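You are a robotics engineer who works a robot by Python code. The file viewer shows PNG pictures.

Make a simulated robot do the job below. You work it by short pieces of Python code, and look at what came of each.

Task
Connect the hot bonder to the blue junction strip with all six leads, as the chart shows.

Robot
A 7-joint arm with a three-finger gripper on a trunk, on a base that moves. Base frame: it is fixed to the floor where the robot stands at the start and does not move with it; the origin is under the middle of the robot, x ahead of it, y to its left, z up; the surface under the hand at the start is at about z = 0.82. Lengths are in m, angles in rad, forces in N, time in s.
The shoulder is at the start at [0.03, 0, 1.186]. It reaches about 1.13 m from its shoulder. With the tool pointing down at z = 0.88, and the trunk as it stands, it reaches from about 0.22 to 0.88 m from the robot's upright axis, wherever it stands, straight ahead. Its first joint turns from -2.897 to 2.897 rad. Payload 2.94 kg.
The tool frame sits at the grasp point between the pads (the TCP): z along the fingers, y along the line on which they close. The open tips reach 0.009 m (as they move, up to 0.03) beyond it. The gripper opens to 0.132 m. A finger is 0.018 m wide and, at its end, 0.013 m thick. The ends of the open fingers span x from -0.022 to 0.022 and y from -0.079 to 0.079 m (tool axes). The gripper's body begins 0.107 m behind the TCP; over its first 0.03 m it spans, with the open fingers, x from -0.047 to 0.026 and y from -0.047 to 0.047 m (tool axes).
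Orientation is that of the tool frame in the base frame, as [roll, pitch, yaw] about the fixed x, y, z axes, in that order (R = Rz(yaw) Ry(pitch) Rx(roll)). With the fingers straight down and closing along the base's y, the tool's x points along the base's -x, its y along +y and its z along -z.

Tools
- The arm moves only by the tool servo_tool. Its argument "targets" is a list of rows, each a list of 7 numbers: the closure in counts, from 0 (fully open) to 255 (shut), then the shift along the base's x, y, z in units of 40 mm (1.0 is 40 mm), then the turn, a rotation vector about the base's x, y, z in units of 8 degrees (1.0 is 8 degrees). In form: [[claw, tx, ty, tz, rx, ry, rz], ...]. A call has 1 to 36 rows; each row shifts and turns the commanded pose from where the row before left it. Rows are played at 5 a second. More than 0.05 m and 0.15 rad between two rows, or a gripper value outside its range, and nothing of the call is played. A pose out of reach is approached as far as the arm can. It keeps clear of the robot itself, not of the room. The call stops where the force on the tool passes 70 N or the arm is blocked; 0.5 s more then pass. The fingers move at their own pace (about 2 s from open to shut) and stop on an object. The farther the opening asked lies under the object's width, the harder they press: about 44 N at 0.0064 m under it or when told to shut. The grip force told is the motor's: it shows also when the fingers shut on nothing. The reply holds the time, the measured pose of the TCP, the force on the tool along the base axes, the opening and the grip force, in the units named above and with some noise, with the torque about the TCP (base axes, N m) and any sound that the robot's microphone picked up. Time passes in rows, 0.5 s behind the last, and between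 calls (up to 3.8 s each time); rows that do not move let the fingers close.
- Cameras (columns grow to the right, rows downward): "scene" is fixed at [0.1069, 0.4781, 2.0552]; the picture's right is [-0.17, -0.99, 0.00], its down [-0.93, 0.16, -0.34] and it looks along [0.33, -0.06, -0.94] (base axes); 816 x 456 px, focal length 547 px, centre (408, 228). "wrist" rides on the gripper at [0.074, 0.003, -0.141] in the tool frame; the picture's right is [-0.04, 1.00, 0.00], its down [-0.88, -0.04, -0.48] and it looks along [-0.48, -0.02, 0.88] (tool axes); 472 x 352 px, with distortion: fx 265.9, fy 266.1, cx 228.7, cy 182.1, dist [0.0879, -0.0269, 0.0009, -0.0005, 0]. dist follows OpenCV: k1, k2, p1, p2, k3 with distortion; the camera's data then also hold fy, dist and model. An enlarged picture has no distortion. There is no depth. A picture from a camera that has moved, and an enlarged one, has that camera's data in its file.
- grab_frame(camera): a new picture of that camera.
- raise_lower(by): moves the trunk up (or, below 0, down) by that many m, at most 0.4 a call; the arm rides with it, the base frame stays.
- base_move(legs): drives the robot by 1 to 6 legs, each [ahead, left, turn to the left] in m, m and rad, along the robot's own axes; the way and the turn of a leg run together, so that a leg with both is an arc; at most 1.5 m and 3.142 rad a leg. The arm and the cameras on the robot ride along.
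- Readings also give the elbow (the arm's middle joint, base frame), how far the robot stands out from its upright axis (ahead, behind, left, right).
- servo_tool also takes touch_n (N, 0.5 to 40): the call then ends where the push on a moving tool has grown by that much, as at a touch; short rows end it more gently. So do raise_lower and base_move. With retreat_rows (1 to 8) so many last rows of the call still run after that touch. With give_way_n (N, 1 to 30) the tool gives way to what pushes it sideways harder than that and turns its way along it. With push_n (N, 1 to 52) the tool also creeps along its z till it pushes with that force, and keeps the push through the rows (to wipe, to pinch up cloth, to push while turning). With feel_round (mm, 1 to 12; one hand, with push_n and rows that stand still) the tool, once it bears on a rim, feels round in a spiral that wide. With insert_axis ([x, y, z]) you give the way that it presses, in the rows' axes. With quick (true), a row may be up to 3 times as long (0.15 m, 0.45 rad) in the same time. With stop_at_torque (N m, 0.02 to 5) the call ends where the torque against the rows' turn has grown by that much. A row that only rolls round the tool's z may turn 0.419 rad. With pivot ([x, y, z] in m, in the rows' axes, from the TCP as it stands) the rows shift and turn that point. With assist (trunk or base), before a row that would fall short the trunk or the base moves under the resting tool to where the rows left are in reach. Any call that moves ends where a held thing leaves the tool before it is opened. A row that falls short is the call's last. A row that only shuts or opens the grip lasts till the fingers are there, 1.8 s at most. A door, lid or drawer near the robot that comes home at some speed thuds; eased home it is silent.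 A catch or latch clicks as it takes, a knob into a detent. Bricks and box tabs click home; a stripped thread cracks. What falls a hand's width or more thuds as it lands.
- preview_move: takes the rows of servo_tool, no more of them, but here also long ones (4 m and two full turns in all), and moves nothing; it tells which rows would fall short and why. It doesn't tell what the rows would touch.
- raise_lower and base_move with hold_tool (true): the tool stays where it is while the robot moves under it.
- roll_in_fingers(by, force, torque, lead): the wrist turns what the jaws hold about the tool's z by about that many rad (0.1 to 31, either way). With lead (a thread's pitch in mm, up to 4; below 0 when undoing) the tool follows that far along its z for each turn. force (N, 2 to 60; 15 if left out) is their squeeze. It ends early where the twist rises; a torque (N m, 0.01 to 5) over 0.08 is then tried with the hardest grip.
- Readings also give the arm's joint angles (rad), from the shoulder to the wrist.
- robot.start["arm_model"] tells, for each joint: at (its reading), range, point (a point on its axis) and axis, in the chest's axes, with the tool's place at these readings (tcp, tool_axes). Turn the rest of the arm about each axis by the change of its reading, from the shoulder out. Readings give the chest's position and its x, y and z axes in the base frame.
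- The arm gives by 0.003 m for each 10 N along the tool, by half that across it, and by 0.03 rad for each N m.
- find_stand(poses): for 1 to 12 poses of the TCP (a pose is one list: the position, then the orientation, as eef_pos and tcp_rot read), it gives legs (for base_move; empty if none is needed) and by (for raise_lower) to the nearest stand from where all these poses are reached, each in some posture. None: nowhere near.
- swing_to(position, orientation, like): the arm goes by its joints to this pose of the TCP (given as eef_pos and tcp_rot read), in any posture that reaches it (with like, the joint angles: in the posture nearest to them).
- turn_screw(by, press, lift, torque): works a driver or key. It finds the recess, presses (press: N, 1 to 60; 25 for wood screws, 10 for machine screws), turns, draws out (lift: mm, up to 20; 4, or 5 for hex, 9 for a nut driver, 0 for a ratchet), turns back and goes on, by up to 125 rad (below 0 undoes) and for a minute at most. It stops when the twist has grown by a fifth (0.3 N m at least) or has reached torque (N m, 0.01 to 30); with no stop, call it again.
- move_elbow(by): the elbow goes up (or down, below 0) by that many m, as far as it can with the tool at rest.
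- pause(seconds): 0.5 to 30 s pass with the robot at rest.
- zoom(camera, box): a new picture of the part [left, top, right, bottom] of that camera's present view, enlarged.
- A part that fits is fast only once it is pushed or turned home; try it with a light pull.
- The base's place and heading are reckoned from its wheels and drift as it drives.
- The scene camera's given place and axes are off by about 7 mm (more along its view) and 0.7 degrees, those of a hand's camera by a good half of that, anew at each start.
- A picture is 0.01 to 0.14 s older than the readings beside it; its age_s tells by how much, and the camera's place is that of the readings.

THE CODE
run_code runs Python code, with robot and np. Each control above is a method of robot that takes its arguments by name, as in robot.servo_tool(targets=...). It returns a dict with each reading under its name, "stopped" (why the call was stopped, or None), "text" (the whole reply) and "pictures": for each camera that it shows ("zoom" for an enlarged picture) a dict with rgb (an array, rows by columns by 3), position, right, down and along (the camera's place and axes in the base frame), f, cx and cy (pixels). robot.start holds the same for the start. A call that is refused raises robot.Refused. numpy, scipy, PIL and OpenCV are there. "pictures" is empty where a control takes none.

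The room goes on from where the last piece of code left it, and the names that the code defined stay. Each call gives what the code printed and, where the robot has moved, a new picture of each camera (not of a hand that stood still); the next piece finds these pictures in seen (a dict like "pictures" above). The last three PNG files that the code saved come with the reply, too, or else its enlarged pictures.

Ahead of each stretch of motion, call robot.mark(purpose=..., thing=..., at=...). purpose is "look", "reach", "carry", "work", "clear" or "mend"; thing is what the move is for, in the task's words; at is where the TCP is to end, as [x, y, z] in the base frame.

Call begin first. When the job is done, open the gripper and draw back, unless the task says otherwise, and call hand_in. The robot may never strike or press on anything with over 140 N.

Request:
begin()

```text
The code runs in /workdir/runs/start0.
clock: 0.0
eef_pos: [0.499, -0.0114, 1.2273]
tcp_rot: [-3.139, -0.001, 3.141]
wrist_force: [0.2, 0.4, -0.5]
torque: [-0.02, 0.01, -0.02]
opening: 0.132
finger_force: 0.0
joint angles: [0.028, -0.089, 0.298, 1.758, 0.0, 1.173, -0.028]
elbow: [0.0966, -0.0016, 1.6189]
trunk travel left (down, up): [-0.25, 0.29]
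robot x, y, heading: [0.004, 0.0005, 0.004]
stands out: [0.545, 0.27, 0.298, 0.27]
chest position: [0.0043, 0.0016, 1.1857]
chest axes: [[1.0, 0.0, -0.0032], [0.0, 1.0, -0.0009], [0.0032, 0.0009, 1.0]]
at 0 s; pictures: scene, wrist
```

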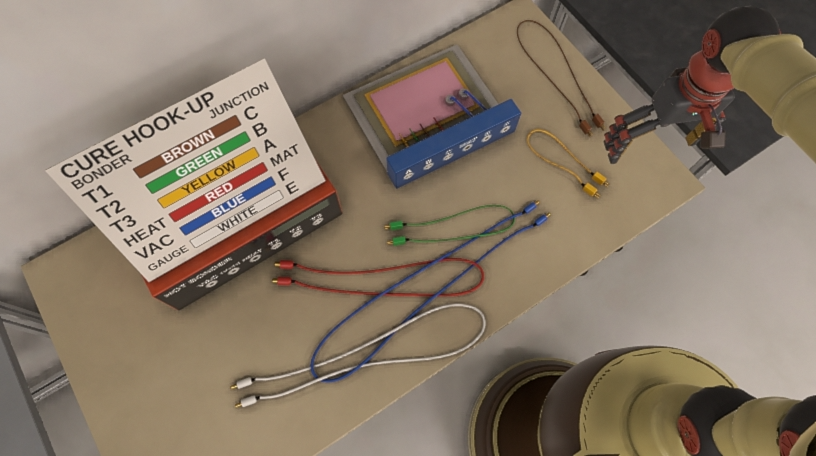

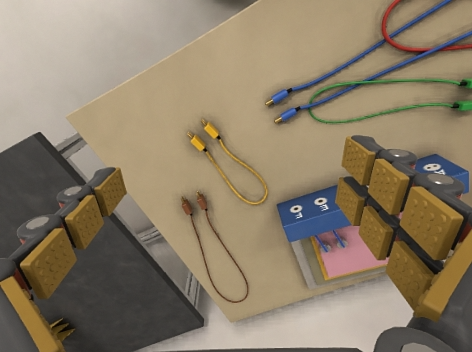

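```python
import numpy as np, cv2
from PIL import Image
print({k:v for k,v in robot.start.items() if k not in ('pictures','text')})
for k,p in robot.start['pictures'].items():
    print(k,{a:b for a,b in p.items() if a!='rgb'})
z1=robot.zoom(camera='scene',box=[140,170,350,320])
z2=robot.zoom(camera='scene',box=[370,80,540,200])
z3=robot.zoom(camera='scene',box=[30,40,350,320])
print(z1['text'])
for z in (z1,z2,z3): print({a:b for a,b in z['pictures']['zoom'].items() if a!='rgb'},z['pictures']['zoom']['rgb'].shape)
```

```text
{'stopped': None, 'clock': 0.0, 'eef_pos': [0.499, -0.0114, 1.2273], 'tcp_rot': [-3.139, -0.001, 3.141], 'wrist_force': [0.2, 0.4, -0.5], 'torque': [-0.02, 0.01, -0.02], 'opening': 0.132, 'finger_force': 0.0, 'joint angles': [0.028, -0.089, 0.298, 1.758, 0.0, 1.173, -0.028], 'elbow': [0.0966, -0.0016, 1.6189], 'trunk travel left (down, up)': [-0.25, 0.29], 'robot x, y, heading': [0.004, 0.0005, 0.004], 'stands out': [0.545, 0.27, 0.298, 0.27], 'chest position': [0.0043, 0.0016, 1.1857], 'chest axes': [[1.0, 0.0, -0.0032], [0.0, 1.0, -0.0009], [0.0032, 0.0009, 1.0]], 'arm_model': {'at': [0.02775, -0.08971, 0.29828, 1.7579, 0.0, 1.17304, -0.02775], 'range': [[-2.86234, 2.86234], [-1.46608, 2.05949], [-0.45379, 1.65806], [0.03491, 2.56563], [-2.86234, 2.86234], [-2.00713, 2.00713], [-3.00197, 3.00197]], 'point': [[0.0267, -0.0009, -0.1768], [0.0262, -0.0011, 0.0012], [0.0054, -0.0007, 0.2238], [0.0917, -0.0033, 0.4342], [0.2296, -0.0071, 0.4221], [0.4888, -0.0142, 0.3148], [0.4892, -0.0142, 0.2448]], 'axis': [[0.0032, 0.0009, -1.0], [0.0277, 0.9996, 0.001], [0.0277, 0.9996, 0.001], [0.0277, 0.9996, 0.001], [0.9237, -0.0253, -0.3824], [0.0278, 0.9996, 0.001], [0.0054, 0.0009, -1.0]], 'slides': [False, False, False, False, False, False, False], 'tcp':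 [0.4903, -0.014, 0.0468], 'tool_axes': [[-1.0, 0.0, -0.0054], [0.0, 1.0, 0.0009], [0.0054, 0.0009, -1.0]]}}
scene {'position': array([0.1069, 0.4781, 2.0552]), 'right': array([-0.1651, -0.9863,  0.    ]), 'down': array([-0.9281,  0.1554, -0.3382]), 'along': array([ 0.3336, -0.0559, -0.9411]), 'f': 546.6, 'cx': 408.0, 'cy': 228.0, 'age_s': 0.041}
wrist {'position': array([ 0.4245, -0.009 ,  1.3693]), 'right': array([ 0.0441,  0.9991, -0.0021]), 'down': array([ 0.8787, -0.0379,  0.476 ]), 'along': array([ 0.4754, -0.0228, -0.8795]), 'f': 265.9, 'cx': 228.7, 'cy': 182.1, 'fy': 266.1, 'dist': array([ 0.0879, -0.0269,  0.0009, -0.0005,  0.    ]), 'model': 'radial', 'age_s': 0.031}
3.04 times; it has an f, cx and cy of its own
{'position': array([0.1069, 0.4781, 2.0552]), 'right': array([-0.1651, -0.9863,  0.    ]), 'down': array([-0.9281,  0.1554, -0.3382]), 'along': array([ 0.3336, -0.0559, -0.9411]), 'f': 1661.8, 'cx': 903.5, 'cy': 176.3, 'age_s': 0.041} (456, 816, 3)
{'position': array([0.1069, 0.4781, 2.0552]), 'right': array([-0.1651, -0.9863,  0.    ]), 'down': array([-0.9281,  0.1554, -0.3382]), 'along': array([ 0.3336, -0.0559, -0.9411]), 'f': 2077.2, 'cx': 229.4, 'cy': 562.4, 'age_s': 0.041} (456, 816, 3)
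{'position': array([0.1069, 0.4781, 2.0552]), 'right': array([-0.1651, -0.9863,  0.    ]), 'down': array([-0.9281,  0.1554, -0.3382]), 'along': array([ 0.3336, -0.0559, -0.9411]), 'f': 890.2, 'cx': 664.5, 'cy': 306.2, 'age_s': 0.041} (456, 816, 3)
at 0 s; pictures: 002_zoom.png, 003_zoom.png, 004_zoom.png
```

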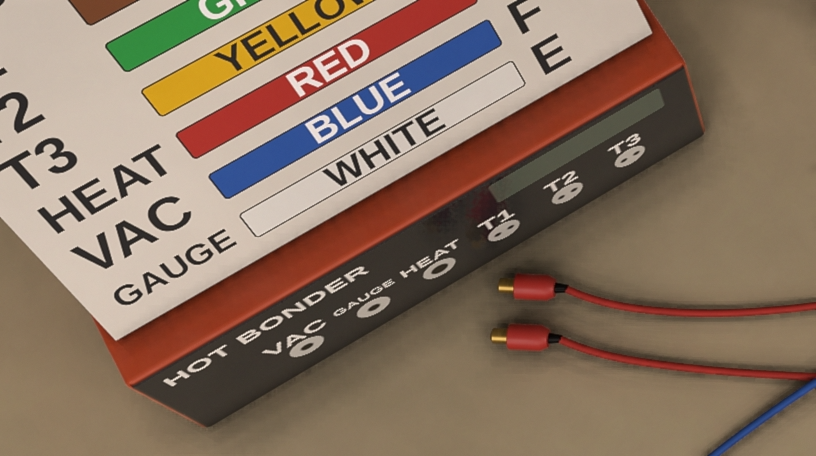

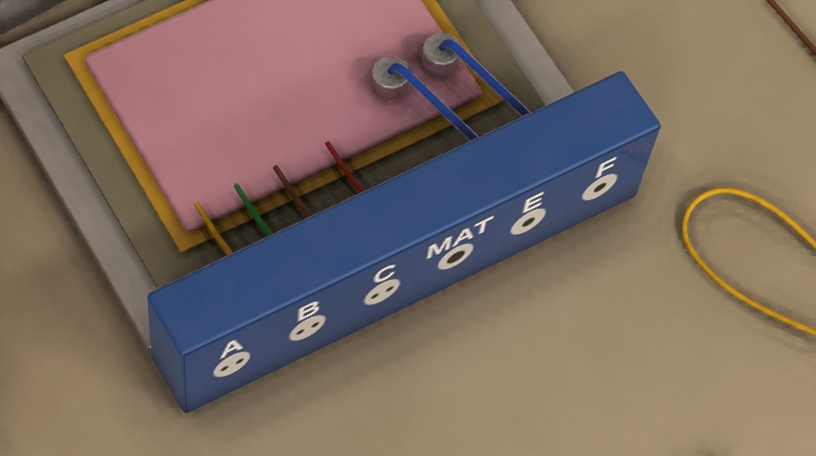

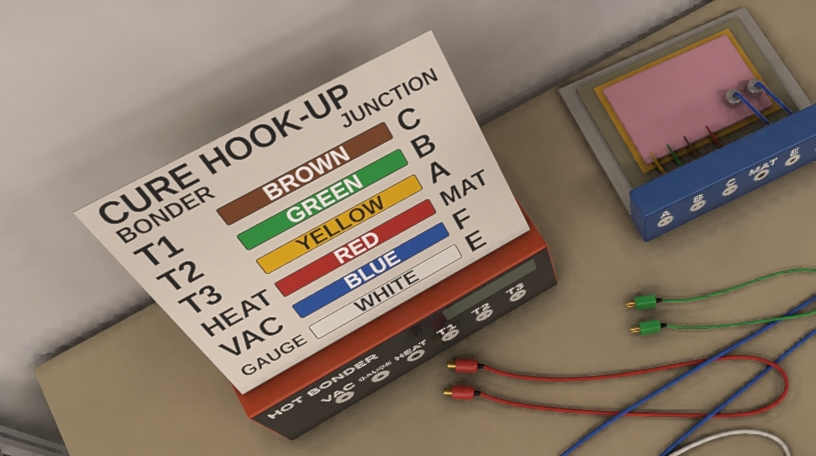

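```python
def Z(cam,cx,cy,w=60):
    W,H=(816,456) if cam=='scene' else (472,352)
    h=w*H/W
    r=robot.zoom(camera=cam,box=[cx-w/2,cy-h/2,cx+w/2,cy+h/2])
    return r['pictures']['zoom']
a=Z('scene',292,232,100); b=Z('scene',430,165,100); c=Z('scene',400,232,80)
```

```text
at 0 s; pictures: 005_zoom.png, 006_zoom.png, 007_zoom.png
```

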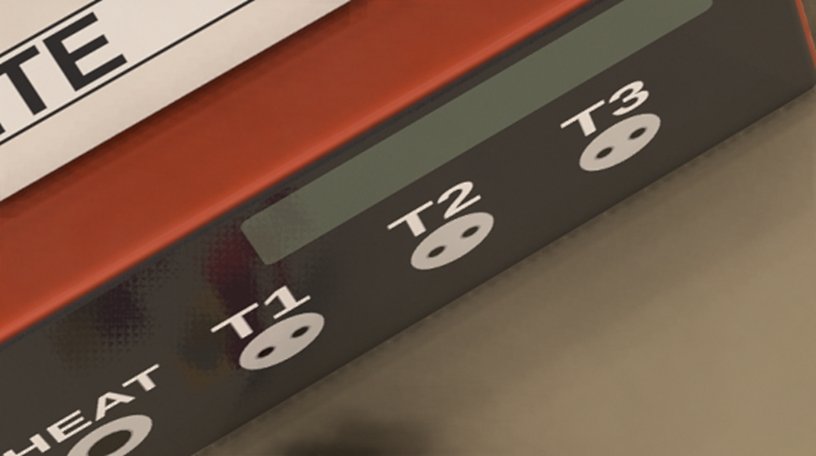

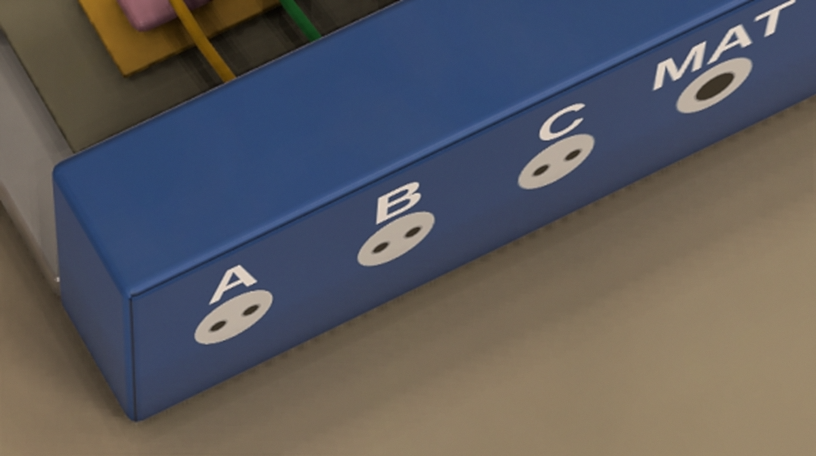

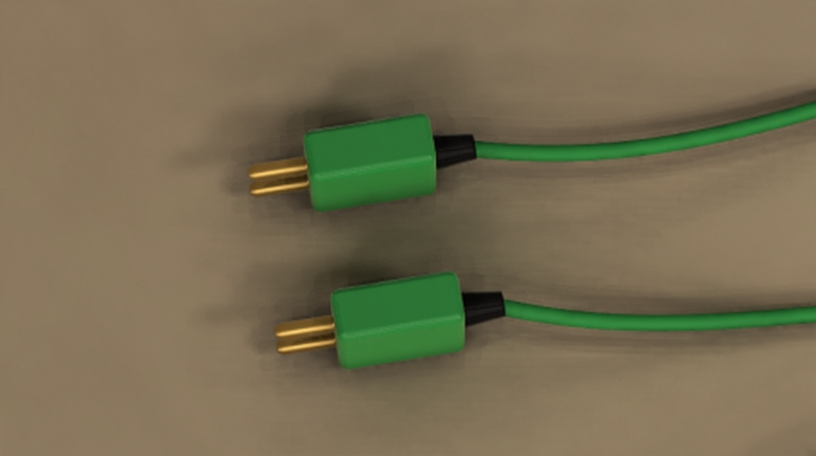

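```python
d=Z('scene',592,155,130); e=Z('scene',540,213,80); f=Z('scene',250,392,80)
```

```text
at 0 s; pictures: 008_zoom.png, 009_zoom.png, 010_zoom.png
```

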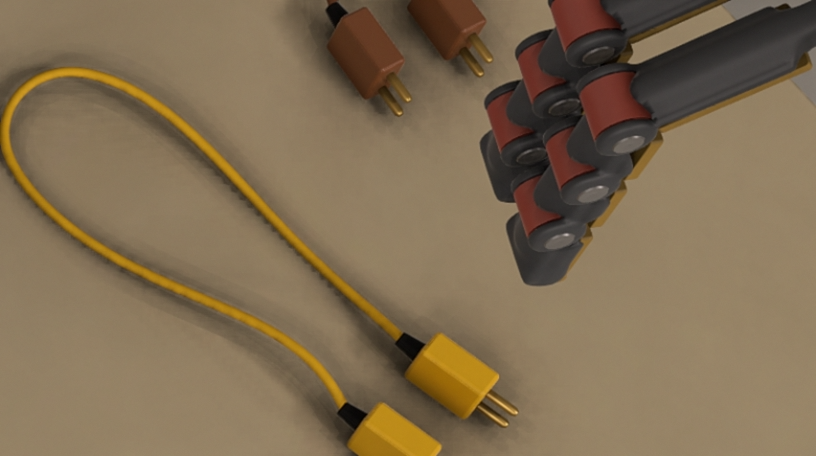

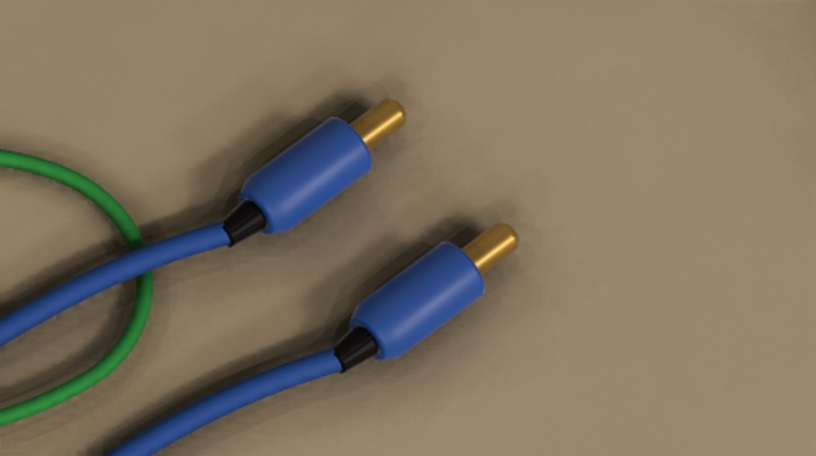

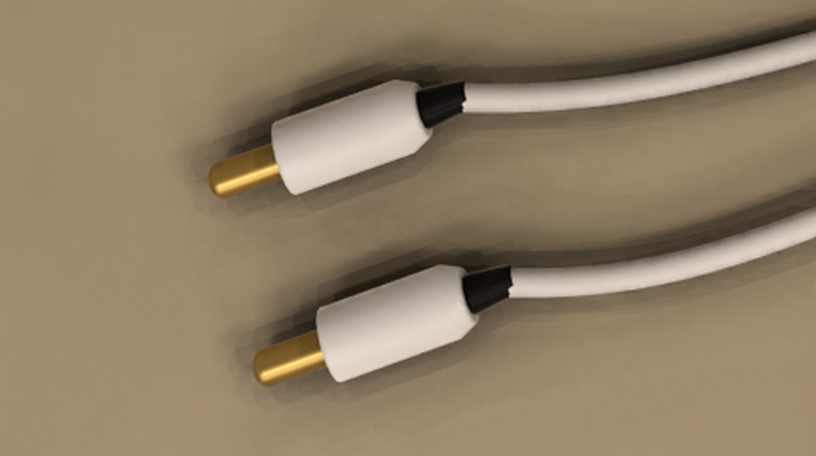

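```python
g=Z('wrist',203,137,70); h=Z('wrist',195,205,70); i=Z('wrist',310,207,80)
```

```text
at 0 s; pictures: 011_zoom.png, 012_zoom.png, 013_zoom.png
```

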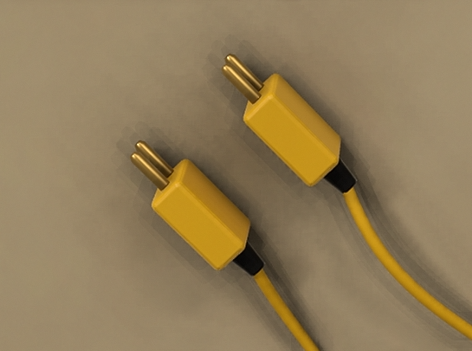

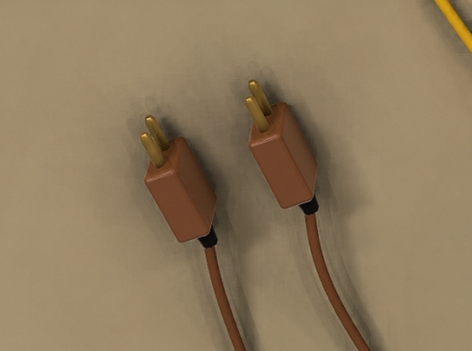

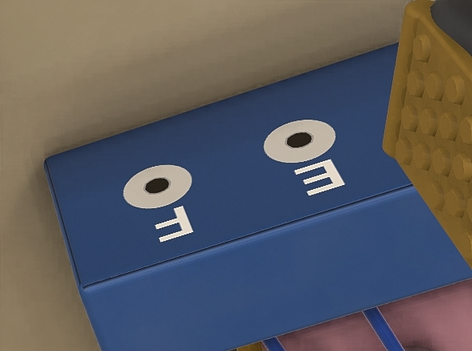

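```python
from scipy.spatial.transform import Rotation as Rot
np.set_printoptions(precision=4,suppress=True,linewidth=150)
def ray(p,u,v):
    if 'dist' in p and p['dist'] is not None and np.any(p['dist']):
        K=np.array([[p['f'],0,p['cx']],[0,p.get('fy',p['f']),p['cy']],[0,0,1.]])
        x,y=cv2.undistortPoints(np.array([[[u,v]]],float),K,np.array(p['dist']))[0,0]
    else:
        x,y=(u-p['cx'])/p['f'],(v-p['cy'])/p.get('fy',p['f'])
    d=p['along']+x*p['right']+y*p['down']
    return np.array(p['position'],float),d/np.linalg.norm(d)
def onz(p,u,v,z):
    o,d=ray(p,u,v); return o+d*(z-o[2])/d[2]
def onplane(p,u,v,q,n):
    o,d=ray(p,u,v); return o+d*np.dot(q-o,n)/np.dot(d,n)
def proj(p,X):
    X=np.array(X,float)-p['position']; x,y,z=X@p['right'],X@p['down'],X@p['along']; x/=z;y/=z
    if 'dist' in p and p['dist'] is not None:
        k1,k2,p1,p2,k3=p['dist']; r2=x*x+y*y; s=1+k1*r2+k2*r2*r2+k3*r2**3
        x,y=x*s+2*p1*x*y+p2*(r2+2*x*x),y*s+p1*(r2+2*y*y)+2*p2*x*y
    return np.array([p['cx']+p['f']*x,p['cy']+p.get('fy',p['f'])*y])
def tri(*rs):
    A=np.zeros((3,3));B=np.zeros(3)
    for o,d in rs:
        M=np.eye(3)-np.outer(d,d);A+=M;B+=M@o
    X=np.linalg.solve(A,B)
    return X,[round(float(np.linalg.norm(np.cross(X-o,d))),4) for o,d in rs]
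S0=robot.start['pictures']['scene'];W0=robot.start['pictures']['wrist']
J=z2['pictures']['zoom'];B=z1['pictures']['zoom']
print('F',tri(ray(J,600,187),ray(i,157,185)))
print('E',tri(ray(J,528,221),ray(i,299,140)))
print('corner top front right',tri(ray(J,659,126),ray(i,83,288)))
print('corner bot front right',tri(ray(J,636,195),ray(i,46,160)))
print('yellow tips',tri(ray(d,516,411),ray(g,135,156)),tri(ray(d,508,423),ray(g,139,143)))
print('yellow tips alt',tri(ray(d,516,411),ray(g,139,143)),tri(ray(d,508,423),ray(g,135,156)))
print('table corner',tri(ray(S0,704,187),ray(W0,67,118)))
for n,(u,v) in dict(c1=(704,187),c2=(22,262),c3=(515,0),c4=(315,455),c5=(108,455)).items(): print(n,onz(S0,u,v,0.82))
for n,(u,v) in dict(bl=(208,427),br=(704,132)).items(): print('bonder',n,onz(B,u,v,0.82))
for n,(u,v) in dict(bl=(186,411),br=(636,195)).items(): print('junc',n,onz(J,u,v,0.82))
```

```text
F (array([0.752 , 0.1253, 0.8749]), [0.011, 0.011])
E (array([0.7367, 0.1766, 0.8717]), [0.0106, 0.0106])
corner top front right (array([0.7638, 0.0912, 0.9202]), [0.0109, 0.0109])
corner bot front right (array([0.7642, 0.0909, 0.8354]), [0.0119, 0.0119])
yellow tips (array([ 0.5915, -0.1075,  0.8132]), [0.0121, 0.0121]) (array([ 0.5909, -0.1078,  0.8024]), [0.0119, 0.0119])
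yellow tips alt (array([ 0.5875, -0.1049,  0.8184]), [0.0103, 0.0103]) (array([ 0.5948, -0.1104,  0.7972]), [0.0138, 0.0138])
table corner (array([ 0.6324, -0.5264,  0.5232]), [0.0018, 0.0018])
c1 [ 0.5302 -0.3335  0.82  ]
c2 [0.6107 1.3129 0.82  ]
c3 [ 1.1698 -0.0064  0.82  ]
c4 [0.0798 0.6796 0.82  ]
c5 [0.1512 1.1062 0.82  ]
bonder bl [0.4339 0.9516 0.82  ]
bonder br [0.608  0.5554 0.82  ]
junc bl [0.6524 0.4153 0.82  ]
junc br [0.7593 0.0906 0.82  ]
at 0 s; pictures: none, as the robot has not moved
```

```python
k1=Z('scene',440,285,150); k2=Z('scene',365,345,170); k3=Z('scene',490,235,130)
```

```text
at 0 s; pictures: 014_zoom.png, 015_zoom.png, 016_zoom.png
```

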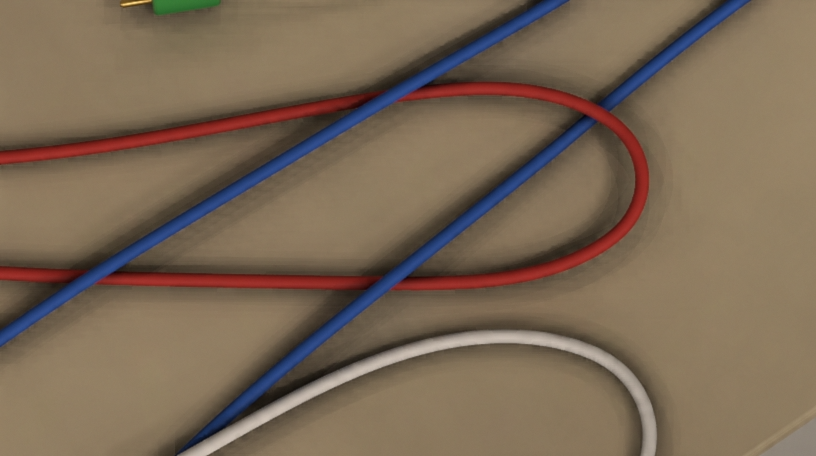

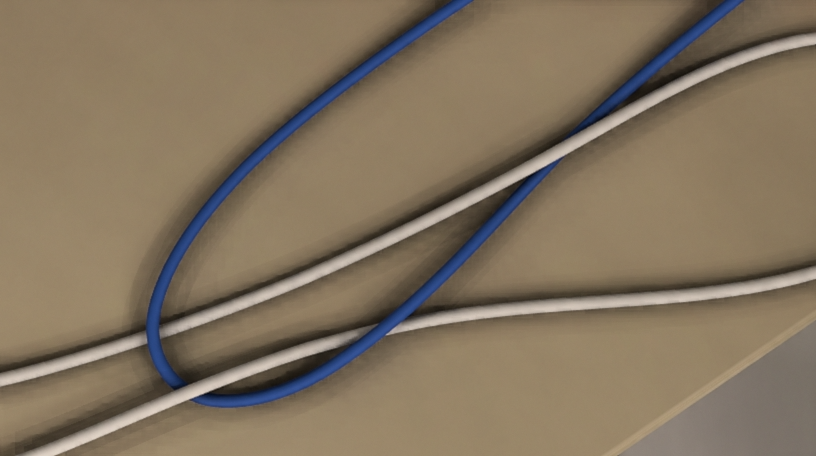

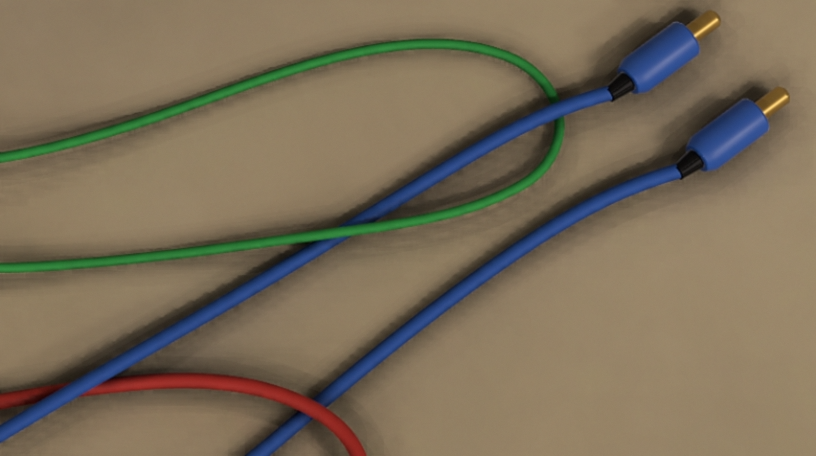

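```python
k4=Z('scene',215,275,150); k5=Z('scene',305,205,130); k6=Z('scene',600,290,300)
```

```text
at 0 s; pictures: 017_zoom.png, 018_zoom.png, 019_zoom.png
```

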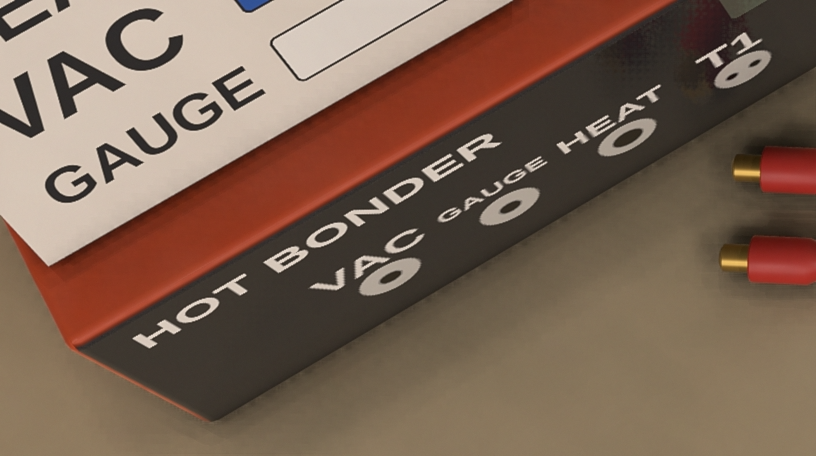

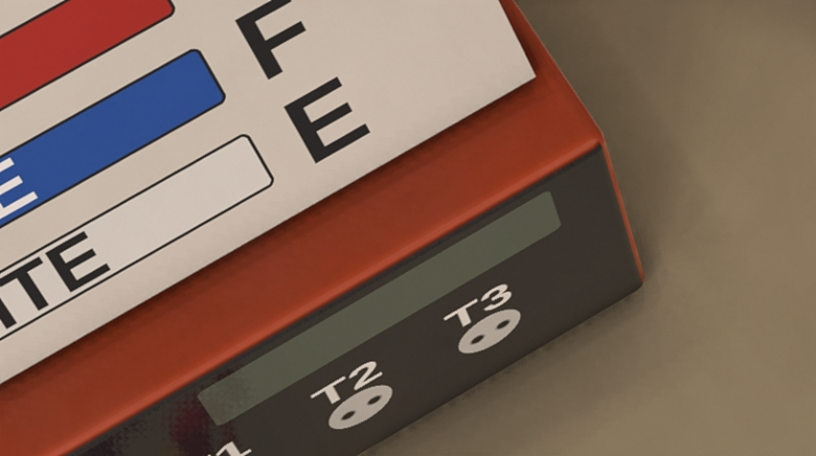

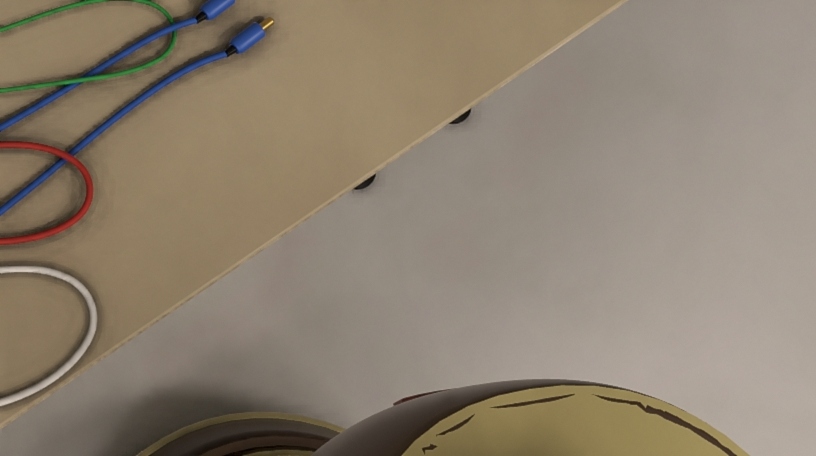

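```python
ZT=0.82
bl=onz(k4,214,420,ZT); br=onz(k5,641,286,ZT)
tB=(bl-br)/np.linalg.norm(bl-br); nB=np.array([tB[1],-tB[0],0]); print('bonder',bl,br,np.linalg.norm(bl-br),np.degrees(np.arctan2(nB[1],nB[0])))
tl=onplane(k4,76,348,bl,nB); tr=onplane(k5,601,143,bl,nB); print('top',tl,tr)
socB={n:onplane(p,u,v,bl,nB) for n,(p,u,v) in dict(VAC=(k4,390,276),GAUGE=(k4,509,206),HEAT=(k4,626,136),T1=(k4,742,69),T2=(k5,360,406),T3=(k5,489,331)).items()}
for n,x in socB.items(): print(n,x,(x-br)@tB)
c1=onz(k4,49,265,tl[2]);c2=onz(k5,535,76,tr[2]); print('chart foot',c1,c2,(c1-bl)@nB,(c2-bl)@nB)
C=z3['pictures']['zoom']
print('chart top', onplane(C,74,212,c1,tB),onplane(C,431,31,c2,tB),(onplane(C,431,31,c2,tB)-bl)@nB)
jl=onz(J,186,411,ZT); jr=onz(J,636,195,ZT)
tJ=(jl-jr)/np.linalg.norm(jl-jr); nJ=np.array([tJ[1],-tJ[0],0]); print('junction',jl,jr,np.linalg.norm(jl-jr),np.degrees(np.arctan2(nJ[1],nJ[0])))
print('top',onplane(J,184,355,jl,nJ),onplane(J,659,126,jl,nJ))
socJ={n:onplane(J,u,v,jl,nJ) for n,(u,v) in dict(A=(231,364),B=(307,327),C=(382,292),MAT=(455,256),E=(528,221),F=(600,187)).items()}
for n,x in socJ.items(): print(n,x,(x-jr)@tJ)
for n,(p,u0,v0,u1,v1,u2,v2) in dict(g1=(c,250,183,308,173,435,154),g2=(c,277,339,334,330,463,311),b1=(e,400,108,360,136,252,210),b2=(e,513,232,473,261,364,336),w1=(f,210,183,277,160,420,108),w2=(f,254,371,321,348,466,295),y1=(d,513,417,484,398,418,355)).items():
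    t=onz(p,u0,v0,ZT+.011);fr=onz(p,u1,v1,ZT+.011);bk=onz(p,u2,v2,ZT+.011)
    print(n,t,fr,bk,'pin %.4f body %.4f head %.1f'%(np.linalg.norm(t-fr),np.linalg.norm(fr-bk),np.degrees(np.arctan2(*(t-bk)[1::-1]))))
```

```text
bonder [0.4343 0.9513 0.82  ] [0.6061 0.5563 0.82  ] 0.4307558237408809 23.50074498188664
top [0.4348 0.9503 0.9546] [0.6067 0.5548 0.9556]
VAC [0.4725 0.8634 0.8586] 0.33488567908475153
GAUGE [0.4943 0.8132 0.8587] 0.28015981981320465
HEAT [0.5163 0.7628 0.8599] 0.22514680186185929
T1 [0.5381 0.7126 0.8588] 0.1703981396555029
T2 [0.5601 0.662  0.8594] 0.11526895292858383
T3 [0.5819 0.6119 0.8588] 0.060602291688547964
chart foot [0.4689 0.9601 0.9546] [0.636  0.5746 0.9556] 0.03520237858993777 0.03475819288595531
chart top [0.6139 1.0231 1.2072] [0.7693 0.6325 1.2205] 0.18008827861601404
junction [0.6524 0.4153 0.82  ] [0.7593 0.0906 0.82  ] 0.34178384495218855 18.22685751467602
top [0.6525 0.4148 0.9036] [0.7586 0.0925 0.9084]
A [0.6627 0.384  0.8587] 0.30882381917344137
B [0.6798 0.332  0.8597] 0.25407627349439466
C [0.6969 0.2799 0.8584] 0.19924179169409567
MAT [0.7138 0.2288 0.8601] 0.1454281563119473
E [0.7308 0.1769 0.8603] 0.09081881350159844
F [0.748  0.1249 0.8597] 0.03612621253293724
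g1 [0.5511 0.4604 0.831 ] [0.5514 0.4467 0.831 ] [0.5511 0.4166 0.831 ] pin 0.0138 body 0.0301 head 90.0
g2 [0.5122 0.46   0.831 ] [0.5122 0.4467 0.831 ] [0.5118 0.4165 0.831 ] pin 0.0134 body 0.0302 head 89.5
b1 [0.5564 0.0805 0.831 ] [0.551  0.0916 0.831 ] [0.5368 0.1214 0.831 ] pin 0.0124 body 0.0330 head -64.4
b2 [0.5212 0.062  0.831 ] [0.5156 0.0731 0.831 ] [0.5015 0.103  0.831 ] pin 0.0125 body 0.0331 head -64.4
w1 [0.2438 0.8426 0.831 ] [0.2461 0.8284 0.831 ] [0.2518 0.7978 0.831 ] pin 0.0145 body 0.0311 head 100.1
w2 [0.2042 0.8357 0.831 ] [0.2065 0.8216 0.831 ] [0.2121 0.7909 0.831 ] pin 0.0143 body 0.0312 head 100.0
y1 [ 0.5698 -0.0979  0.831 ] [ 0.5795 -0.089   0.831 ] [ 0.6016 -0.0687  0.831 ] pin 0.0131 body 0.0300 head -137.6
at 0 s; pictures: none, as the robot has not moved
```

```python
m1=Z('scene',690,100,280); m2=robot.zoom(camera='wrist',box=[0,0,472,352])
im=Image.fromarray(W0['rgb']).resize((1416,1056),Image.LANCZOS); im.save('w.png')
Image.fromarray(m1['rgb']).resize((1632,912),Image.LANCZOS).save('g.png')
```

```text
Traceback (most recent call last):
  File "code9", line 2, in <module>
    m1=Z('scene',690,100,280); m2=robot.zoom(camera='wrist',box=[0,0,472,352])
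  File "code2", line 5, in Z
    r=robot.zoom(camera=cam,box=[cx-w/2,cy-h/2,cx+w/2,cy+h/2])
Refused: 830.0 is not a number from 0 to 816
at 0 s; pictures: none, as the robot has not moved
```

```python
def Z(cam,cx,cy,w=60):
    W,H=(816,456) if cam=='scene' else (472,352)
    h=w*H/W
    cx=min(max(cx,w/2),W-w/2); cy=min(max(cy,h/2),H-h/2)
    r=robot.zoom(camera=cam,box=[float(cx-w/2),float(cy-h/2),float(cx+w/2),float(cy+h/2)])
    return r['pictures']['zoom']
m1=Z('scene',690,100,240)
im=Image.fromarray(W0['rgb']).resize((1416,1056),Image.LANCZOS); im.save('w.png')
Image.fromarray(m1['rgb']).resize((1632,912),Image.LANCZOS).save('g.png')
```

```text
at 0 s; pictures: w.png, g.png
```

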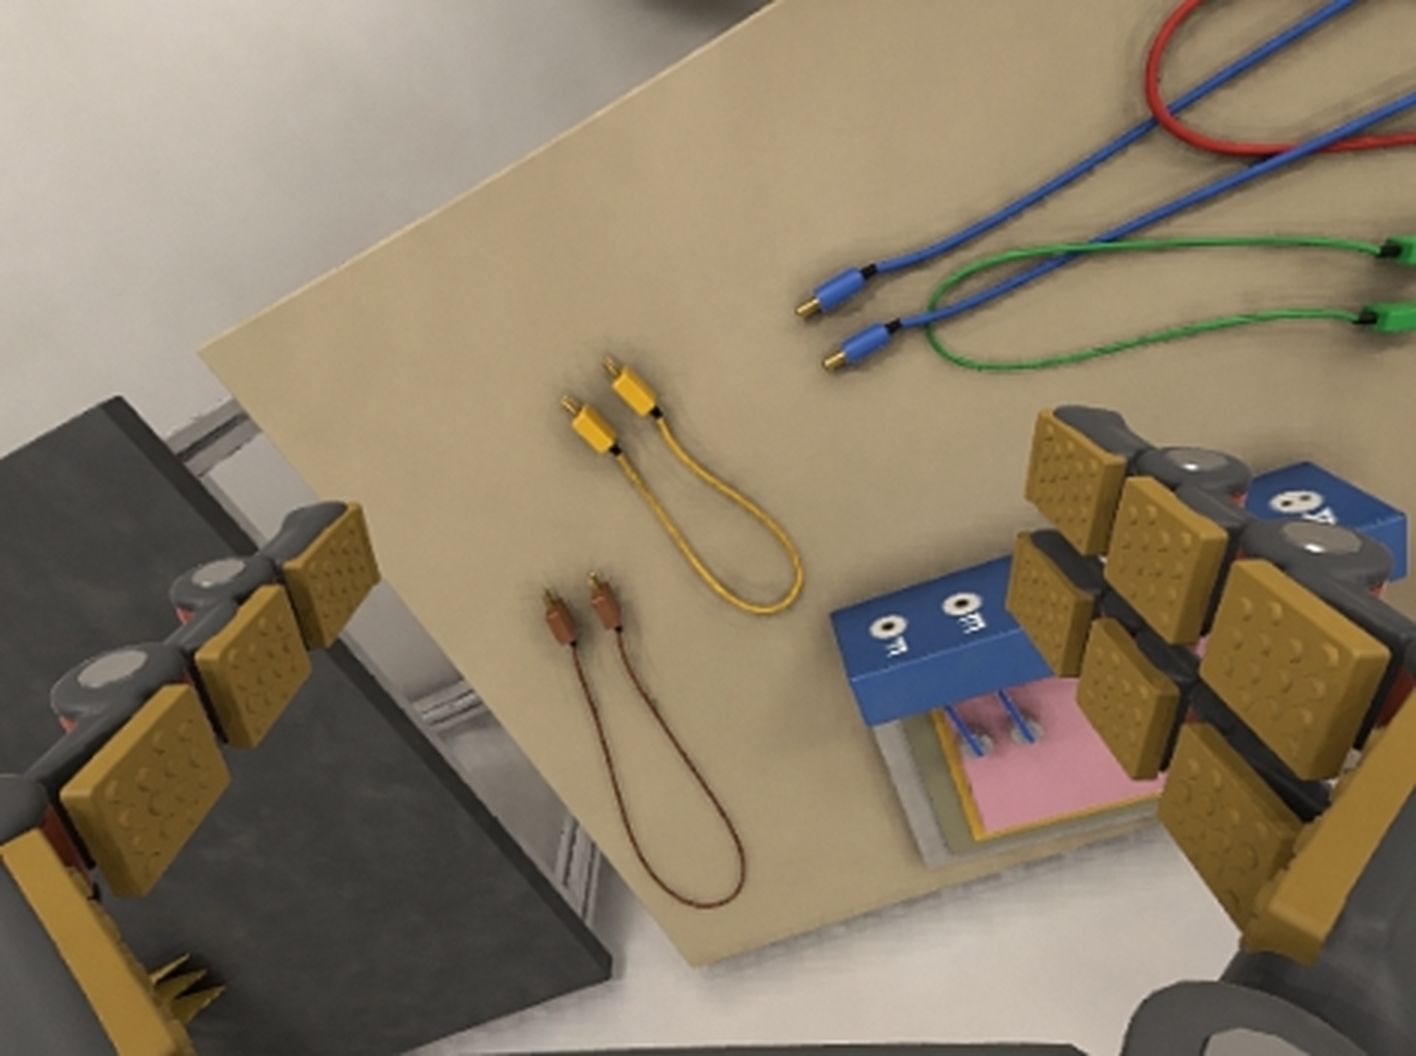

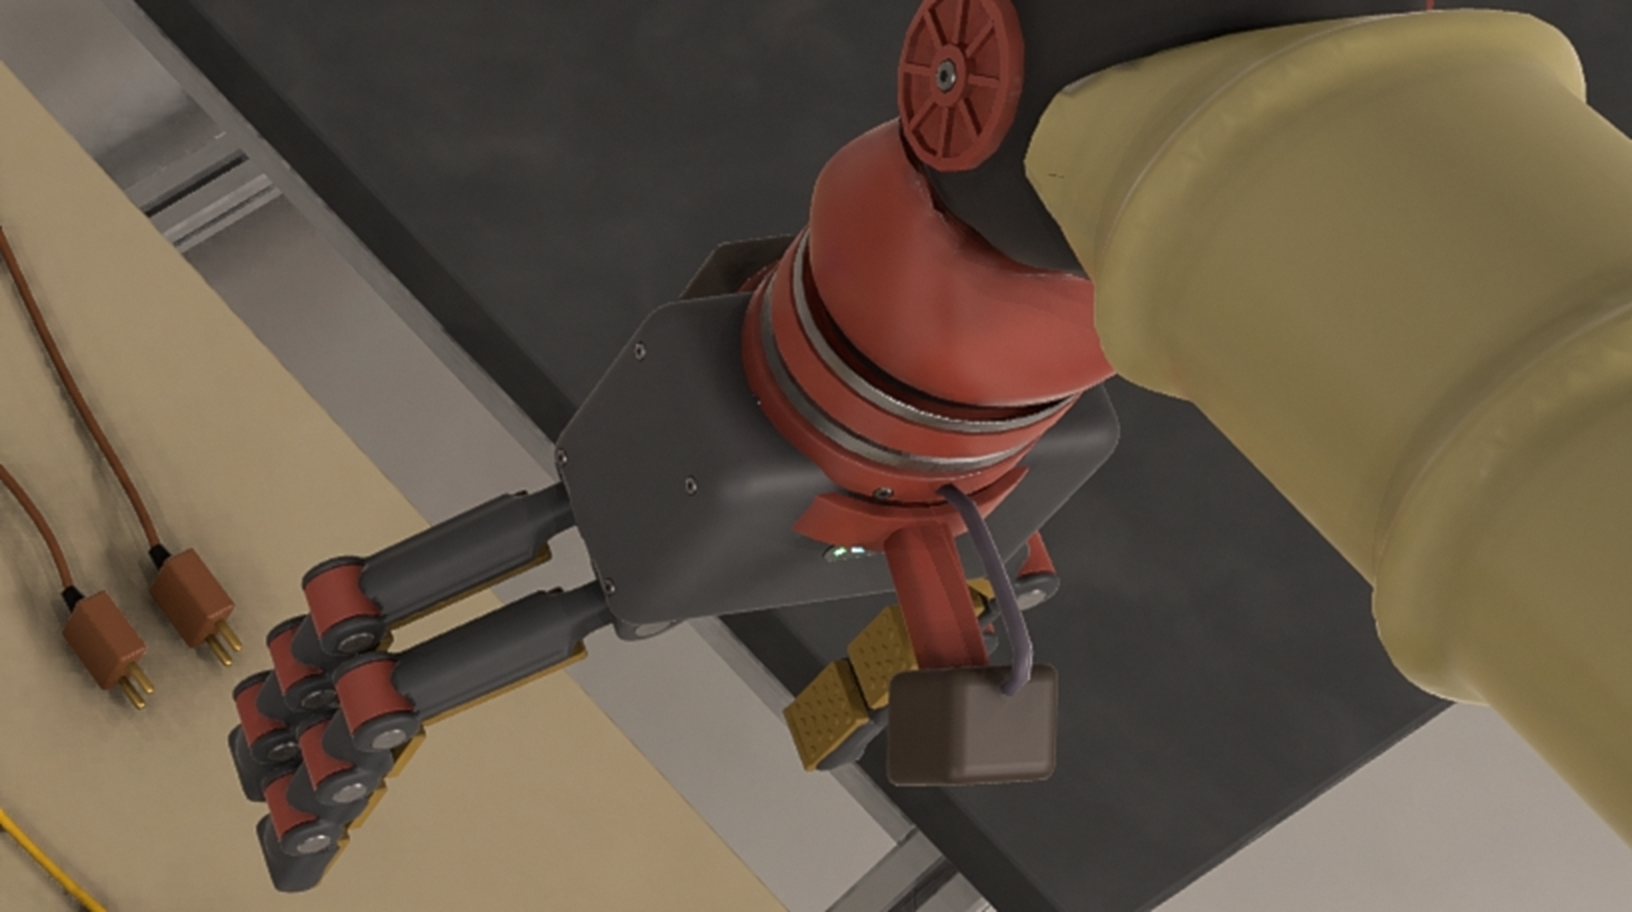

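```python
import time
TH=np.radians(23.7); EA=np.array([np.cos(TH),np.sin(TH),0]); EL=np.array([-np.sin(TH),np.cos(TH),0]); EZ=np.array([0,0,1.])
def al(X): X=np.array(X); return np.array([X@EA,X@EL,X[2]])
def AL(a,l,z): return a*EA+l*EL+z*EZ
def projN(p,X):
    X=np.array(X,float)-p['position']; x,y,z=X@p['right'],X@p['down'],X@p['along']; x=x/z;y=y/z
    if p.get('dist') is not None:
        k1,k2,p1,p2,k3=p['dist']; r2=x*x+y*y; s=1+k1*r2+k2*r2*r2+k3*r2**3
        x,y=x*s+2*p1*x*y+p2*(r2+2*x*x),y*s+p1*(r2+2*y*y)+2*p2*x*y
    return np.stack([p['cx']+p['f']*x,p['cy']+p.get('fy',p['f'])*y],-1)
def topview(p,z=0.825,a0=0.3,a1=1.0,l0=-0.55,l1=0.85,res=0.001,name='top.png'):
    ls=np.arange(l1,l0,-res); As=np.arange(a1,a0,-res); L,A=np.meshgrid(ls,As)
    X=A[...,None]*EA+L[...,None]*EL+z*EZ; uv=projN(p,X).astype(np.float32)-0.5
    im=cv2.remap(p['rgb'],uv[...,0],uv[...,1],cv2.INTER_CUBIC).copy()
    for l in np.arange(np.ceil(l0*10)/10,l1,0.1):
        u=int((l1-l)/res); cv2.line(im,(u,0),(u,10),(255,255,0),1); cv2.putText(im,'%.1f'%l,(u-12,24),0,0.45,(255,255,0),1)
    for a_ in np.arange(np.ceil(a0*10)/10,a1,0.1):
        v=int((a1-a_)/res); cv2.line(im,(0,v),(10,v),(255,255,0),1); cv2.putText(im,'%.1f'%a_,(12,v+4),0,0.45,(255,255,0),1)
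    Image.fromarray(im).save(name); return im
topview(S0)
def Rdown(psi,tilt=0,roll=0):
    # -x of the tool points along heading psi; tilt>0: fingers point forward
    R=Rot.from_euler('xyz',[np.pi,0,psi+np.pi]).as_matrix()
    fw=np.array([np.cos(psi),np.sin(psi),0]); lf=np.array([-np.sin(psi),np.cos(psi),0])
    return Rot.from_rotvec(fw*roll).as_matrix()@Rot.from_rotvec(-lf*tilt).as_matrix()@R
def pose(p,R): return [float(x) for x in list(p)+list(Rot.from_matrix(R).as_euler('xyz'))]
P=[pose(socB['VAC']-0.025*nB+0.02*EZ,Rdown(TH)),pose(socJ['F']-0.025*nJ+0.02*EZ,Rdown(np.radians(18))),pose([0.74,-0.16,0.85],Rdown(np.radians(-160))),pose([0.21,0.81,0.85],Rdown(np.radians(100)))]
print(robot.find_stand(poses=P)['text'])
print('holes',np.linalg.norm(onplane(b,218,326,jl,nJ)-onplane(b,251,310,jl,nJ)),np.linalg.norm(onplane(a,264,351,bl,nB)-onplane(a,299,331,bl,nB)), 'disc',np.linalg.norm(onplane(b,195,337,jl,nJ)-onplane(b,272,298,jl,nJ)))
rz=Z('scene',285,272,70)
```

```text
legs: [[0.15, 0.225, 0.0], [0.0, 0.0, 0.262]]
by: 0.1
holes 0.011026648665570585 0.011086696915545502 disc 0.025755425461053576
at 0 s; pictures: scene, wrist, top.png
```

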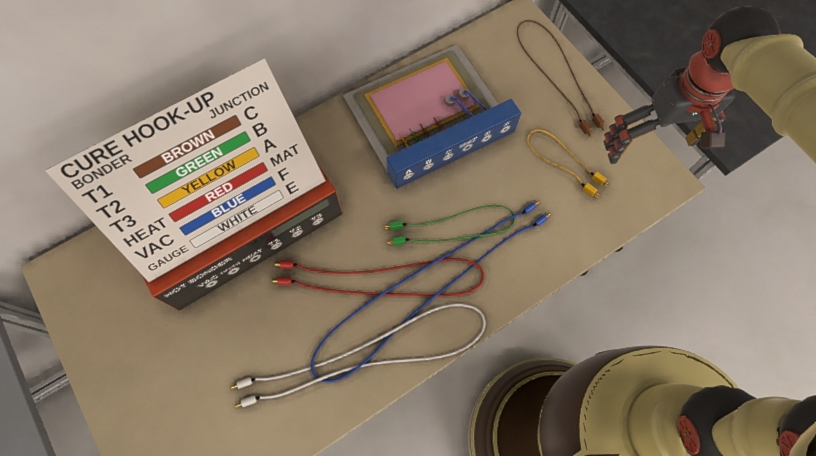

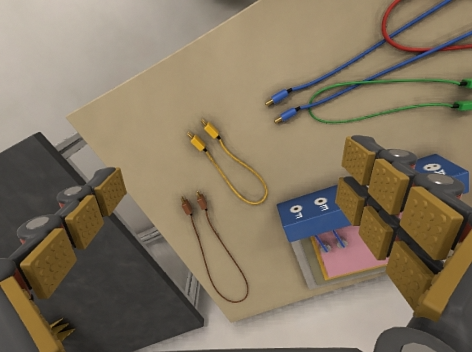

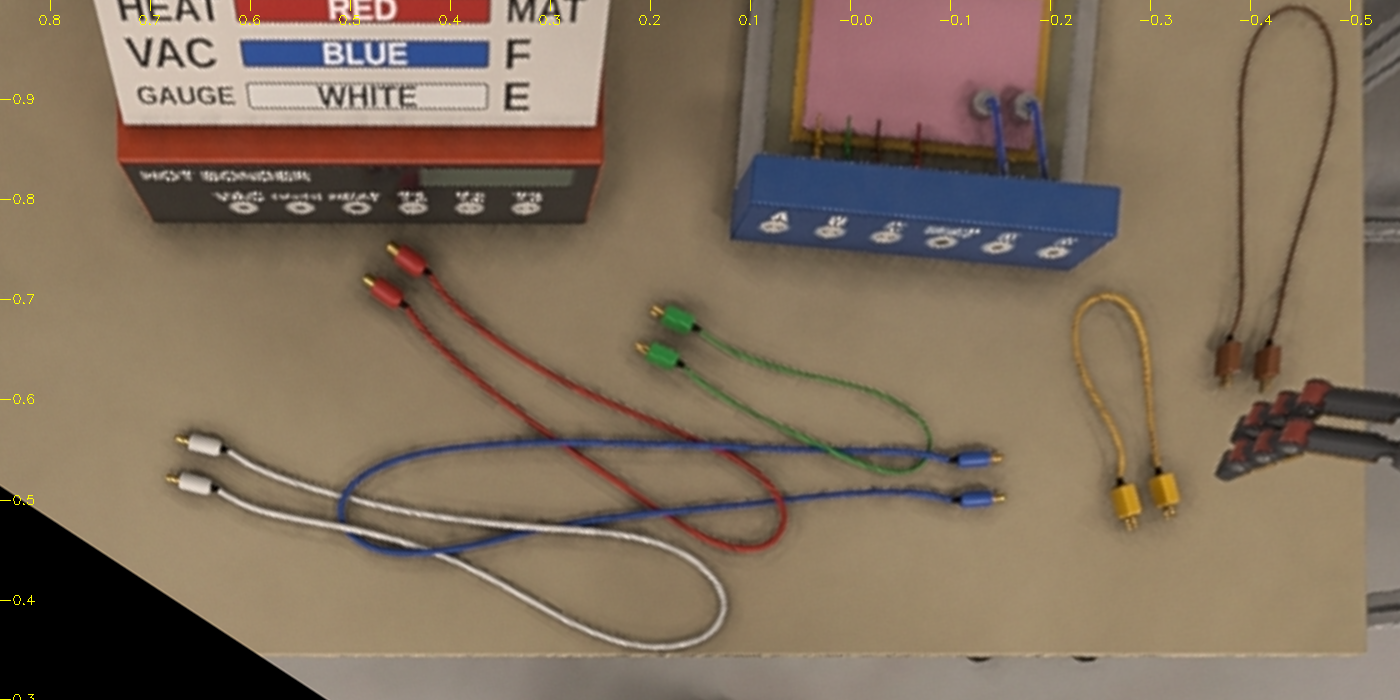

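```python
print(al(onz(W0,67,118,0.82)),al(onz(W0,259,0,0.82)))
goal=AL(0.045,0.17,0)[:2]-np.array([0.004,0.0005]); th=TH-0.004
V=np.array([[np.sin(th)/th,-(1-np.cos(th))/th],[(1-np.cos(th))/th,np.sin(th)/th]])
g_=Rot.from_euler('z',-0.004).as_matrix()[:2,:2]@goal
leg=np.linalg.solve(V,g_); print(leg)
robot.mark(purpose='reach',thing='red lead',at=[float(x) for x in AL(0.54,0.157,1.227)])
r=robot.base_move(legs=[[float(leg[0]),float(leg[1]),float(th)]]); print(r['text'])
```

```text
[ 0.3745 -0.5397  0.82  ] [ 0.3629 -0.1125  0.82  ]
[0.0055 0.1772]
clock: 1.7
eef_pos: [0.4349, 0.3563, 1.2277]
tcp_rot: [3.141, -0.002, -2.734]
wrist_force: [0.1, 0.2, 0.8]
torque: [0.03, -0.01, 0.0]
opening: 0.132
finger_force: 0.0
joint angles: [0.035, -0.089, 0.298, 1.758, 0.0, 1.175, -0.033]
elbow: [0.0598, 0.2134, 1.6217]
trunk travel left (down, up): [-0.25, 0.29]
robot x, y, heading: [-0.0268, 0.1739, 0.41]
stands out: [0.545, 0.286, 0.295, 0.27]
chest position: [-0.0261, 0.1743, 1.1853]
chest axes: [[0.918, 0.3966, -0.0031], [-0.3966, 0.918, 0.0009], [0.0032, 0.0004, 1.0]]
at 2 s; pictures: scene, wrist
```

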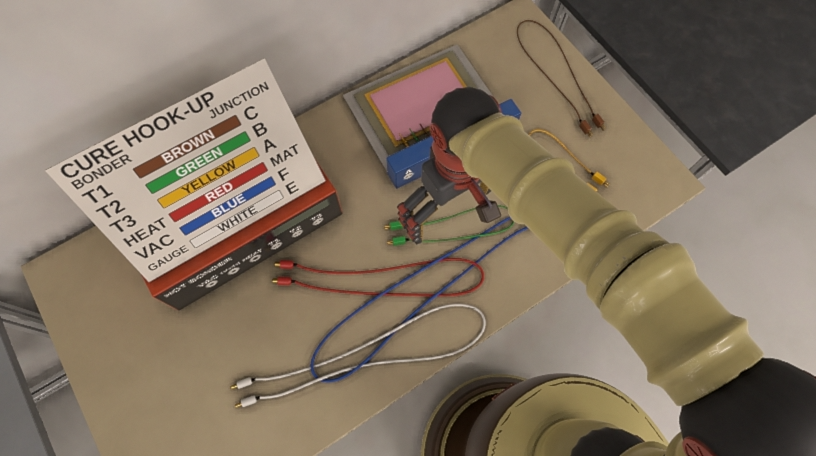

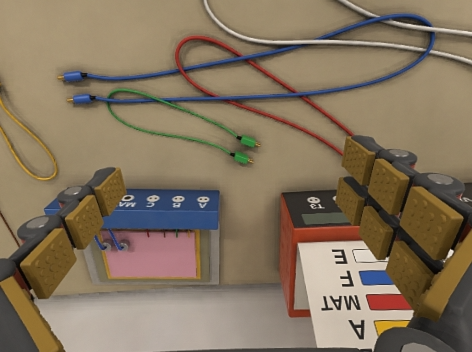

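```python
r=robot.grab_frame(camera='wrist'); print(r.keys()); print(r['text'])
for k in range(4):
    r=robot.grab_frame(camera='wrist'); p=r['pictures']['wrist']; print(r.get('eef_pos'),r.get('tcp_rot'),p['position'],p['right'],p['along'],r.get('clock'))
for k in range(3):
    p=Z('wrist',170,200,100); print(p['position'],p['right'],p['along'],p['f'],p['cx'],p['cy'])
```

```text
dict_keys(['stopped', 'text', 'taken', 'pictures'])
taken
None None [0.3647 0.3292 1.3697] [-0.3552  0.9348  0.001 ] [ 0.4433  0.1693 -0.8802] None
None None [0.3647 0.3292 1.3697] [-0.3552  0.9348  0.001 ] [ 0.4433  0.1693 -0.8802] None
None None [0.3647 0.3292 1.3697] [-0.3552  0.9348  0.001 ] [ 0.4433  0.1693 -0.8802] None
None None [0.3647 0.3292 1.3697] [-0.3552  0.9348  0.001 ] [ 0.4433  0.1693 -0.8802] None
[0.3647 0.3292 1.3697] [-0.3552  0.9348  0.001 ] [ 0.4433  0.1693 -0.8802] 1256.0 509.4 91.3
[0.3647 0.3292 1.3697] [-0.3552  0.9348  0.001 ] [ 0.4433  0.1693 -0.8802] 1256.0 509.4 91.3
[0.3647 0.3292 1.3697] [-0.3552  0.9348  0.001 ] [ 0.4433  0.1693 -0.8802] 1256.0 509.4 91.3
at 2 s; pictures: 031_zoom.png, 032_zoom.png, 033_zoom.png
```

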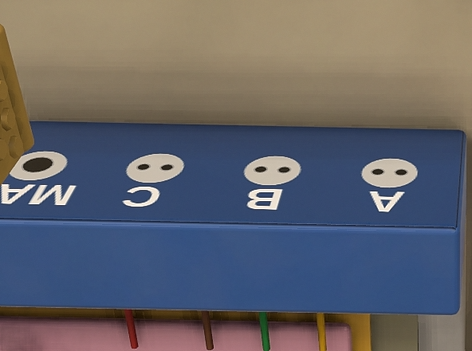

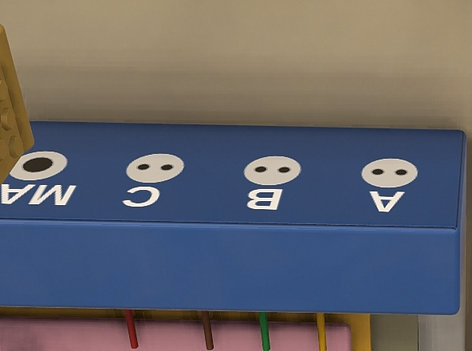

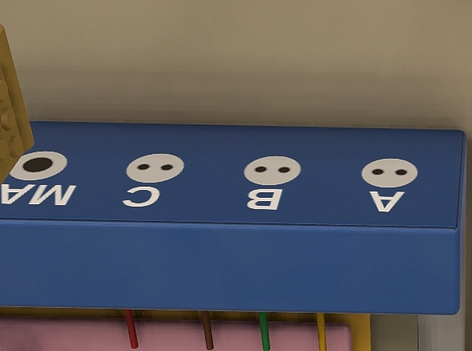

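```python
def Rt(r): return Rot.from_euler('xyz',r['tcp_rot']).as_matrix()
def camR(p): return np.stack([p['right'],p['down'],p['along']],1)
for ep,tr_,p in [(robot.start['eef_pos'],robot.start['tcp_rot'],W0),([0.4349,0.3563,1.2277],[3.141,-0.002,-2.734],seen['wrist'])]:
    R=Rot.from_euler('xyz',tr_).as_matrix(); print(R.T@(p['position']-np.array(ep)),(R.T@camR(p)).T.ravel())
def mosaic(cam='wrist',box=None,s=4):
    W,H=(816,456) if cam=='scene' else (472,352)
    if box is None: box=[0,0,W,H]
    tw,th_=W/s,H/s
    nx=max(1,int(np.ceil((box[2]-box[0]-tw)/(tw*0.85)-1e-6))+1); ny=max(1,int(np.ceil((box[3]-box[1]-th_)/(th_*0.85)-1e-6))+1)
    tiles=[Z(cam,x,y,tw) for y in np.linspace(box[1]+th_/2,box[3]-th_/2,ny) for x in np.linspace(box[0]+tw/2,box[2]-tw/2,nx)]
    f=(546.6 if cam=='scene' else 265.9)*s
    x0=min(-t['cx']/t['f'] for t in tiles); x1=max((W-t['cx'])/t['f'] for t in tiles)
    y0=min(-t['cy']/t['f'] for t in tiles); y1=max((H-t['cy'])/t['f'] for t in tiles)
    cx,cy=-x0*f,-y0*f; U,V=np.meshgrid(np.arange(int((x1-x0)*f))+.5,np.arange(int((y1-y0)*f))+.5)
    acc=np.zeros(U.shape+(3,),np.float32); ws=np.zeros(U.shape,np.float32)
    for t in tiles:
        u=((U-cx)/f*t['f']+t['cx']-.5).astype(np.float32); v=((V-cy)/f*t['f']+t['cy']-.5).astype(np.float32)
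        w=np.clip(np.minimum(np.minimum(u,W-1-u),np.minimum(v,H-1-v)),0,20).astype(np.float32)
        acc+=cv2.remap(t['rgb'],u,v,cv2.INTER_CUBIC,borderMode=cv2.BORDER_REPLICATE)*w[...,None]; ws+=w
    t=tiles[0]
    return dict(rgb=np.clip(acc/np.maximum(ws,1e-6)[...,None],0,255).astype(np.uint8),position=t['position'],right=t['right'],down=t['down'],along=t['along'],f=f,cx=cx,cy=cy)
t0=time.time(); VW={}; VW[1]=mosaic(); print(time.time()-t0,VW[1]['rgb'].shape)
def show(p,name='v.png',w=1400):
    im=Image.fromarray(p['rgb'] if isinstance(p,dict) else p)
    if w and im.width>w: im=im.resize((w,int(im.height*w/im.width)),Image.LANCZOS)
    im.save(name)
show(VW[1])
```

```text
[ 0.0746  0.002  -0.1419] [-0.0435  0.9991 -0.0005 -0.8782 -0.0386 -0.4768 -0.4763 -0.0202  0.8791]
[ 0.0755  0.003  -0.1418] [-0.0445  0.999  -0.0005 -0.8783 -0.0392 -0.4764 -0.4759 -0.0208  0.8792]
24.177772045135498 (1374, 1828, 3)
at 2 s; pictures: v.png
```

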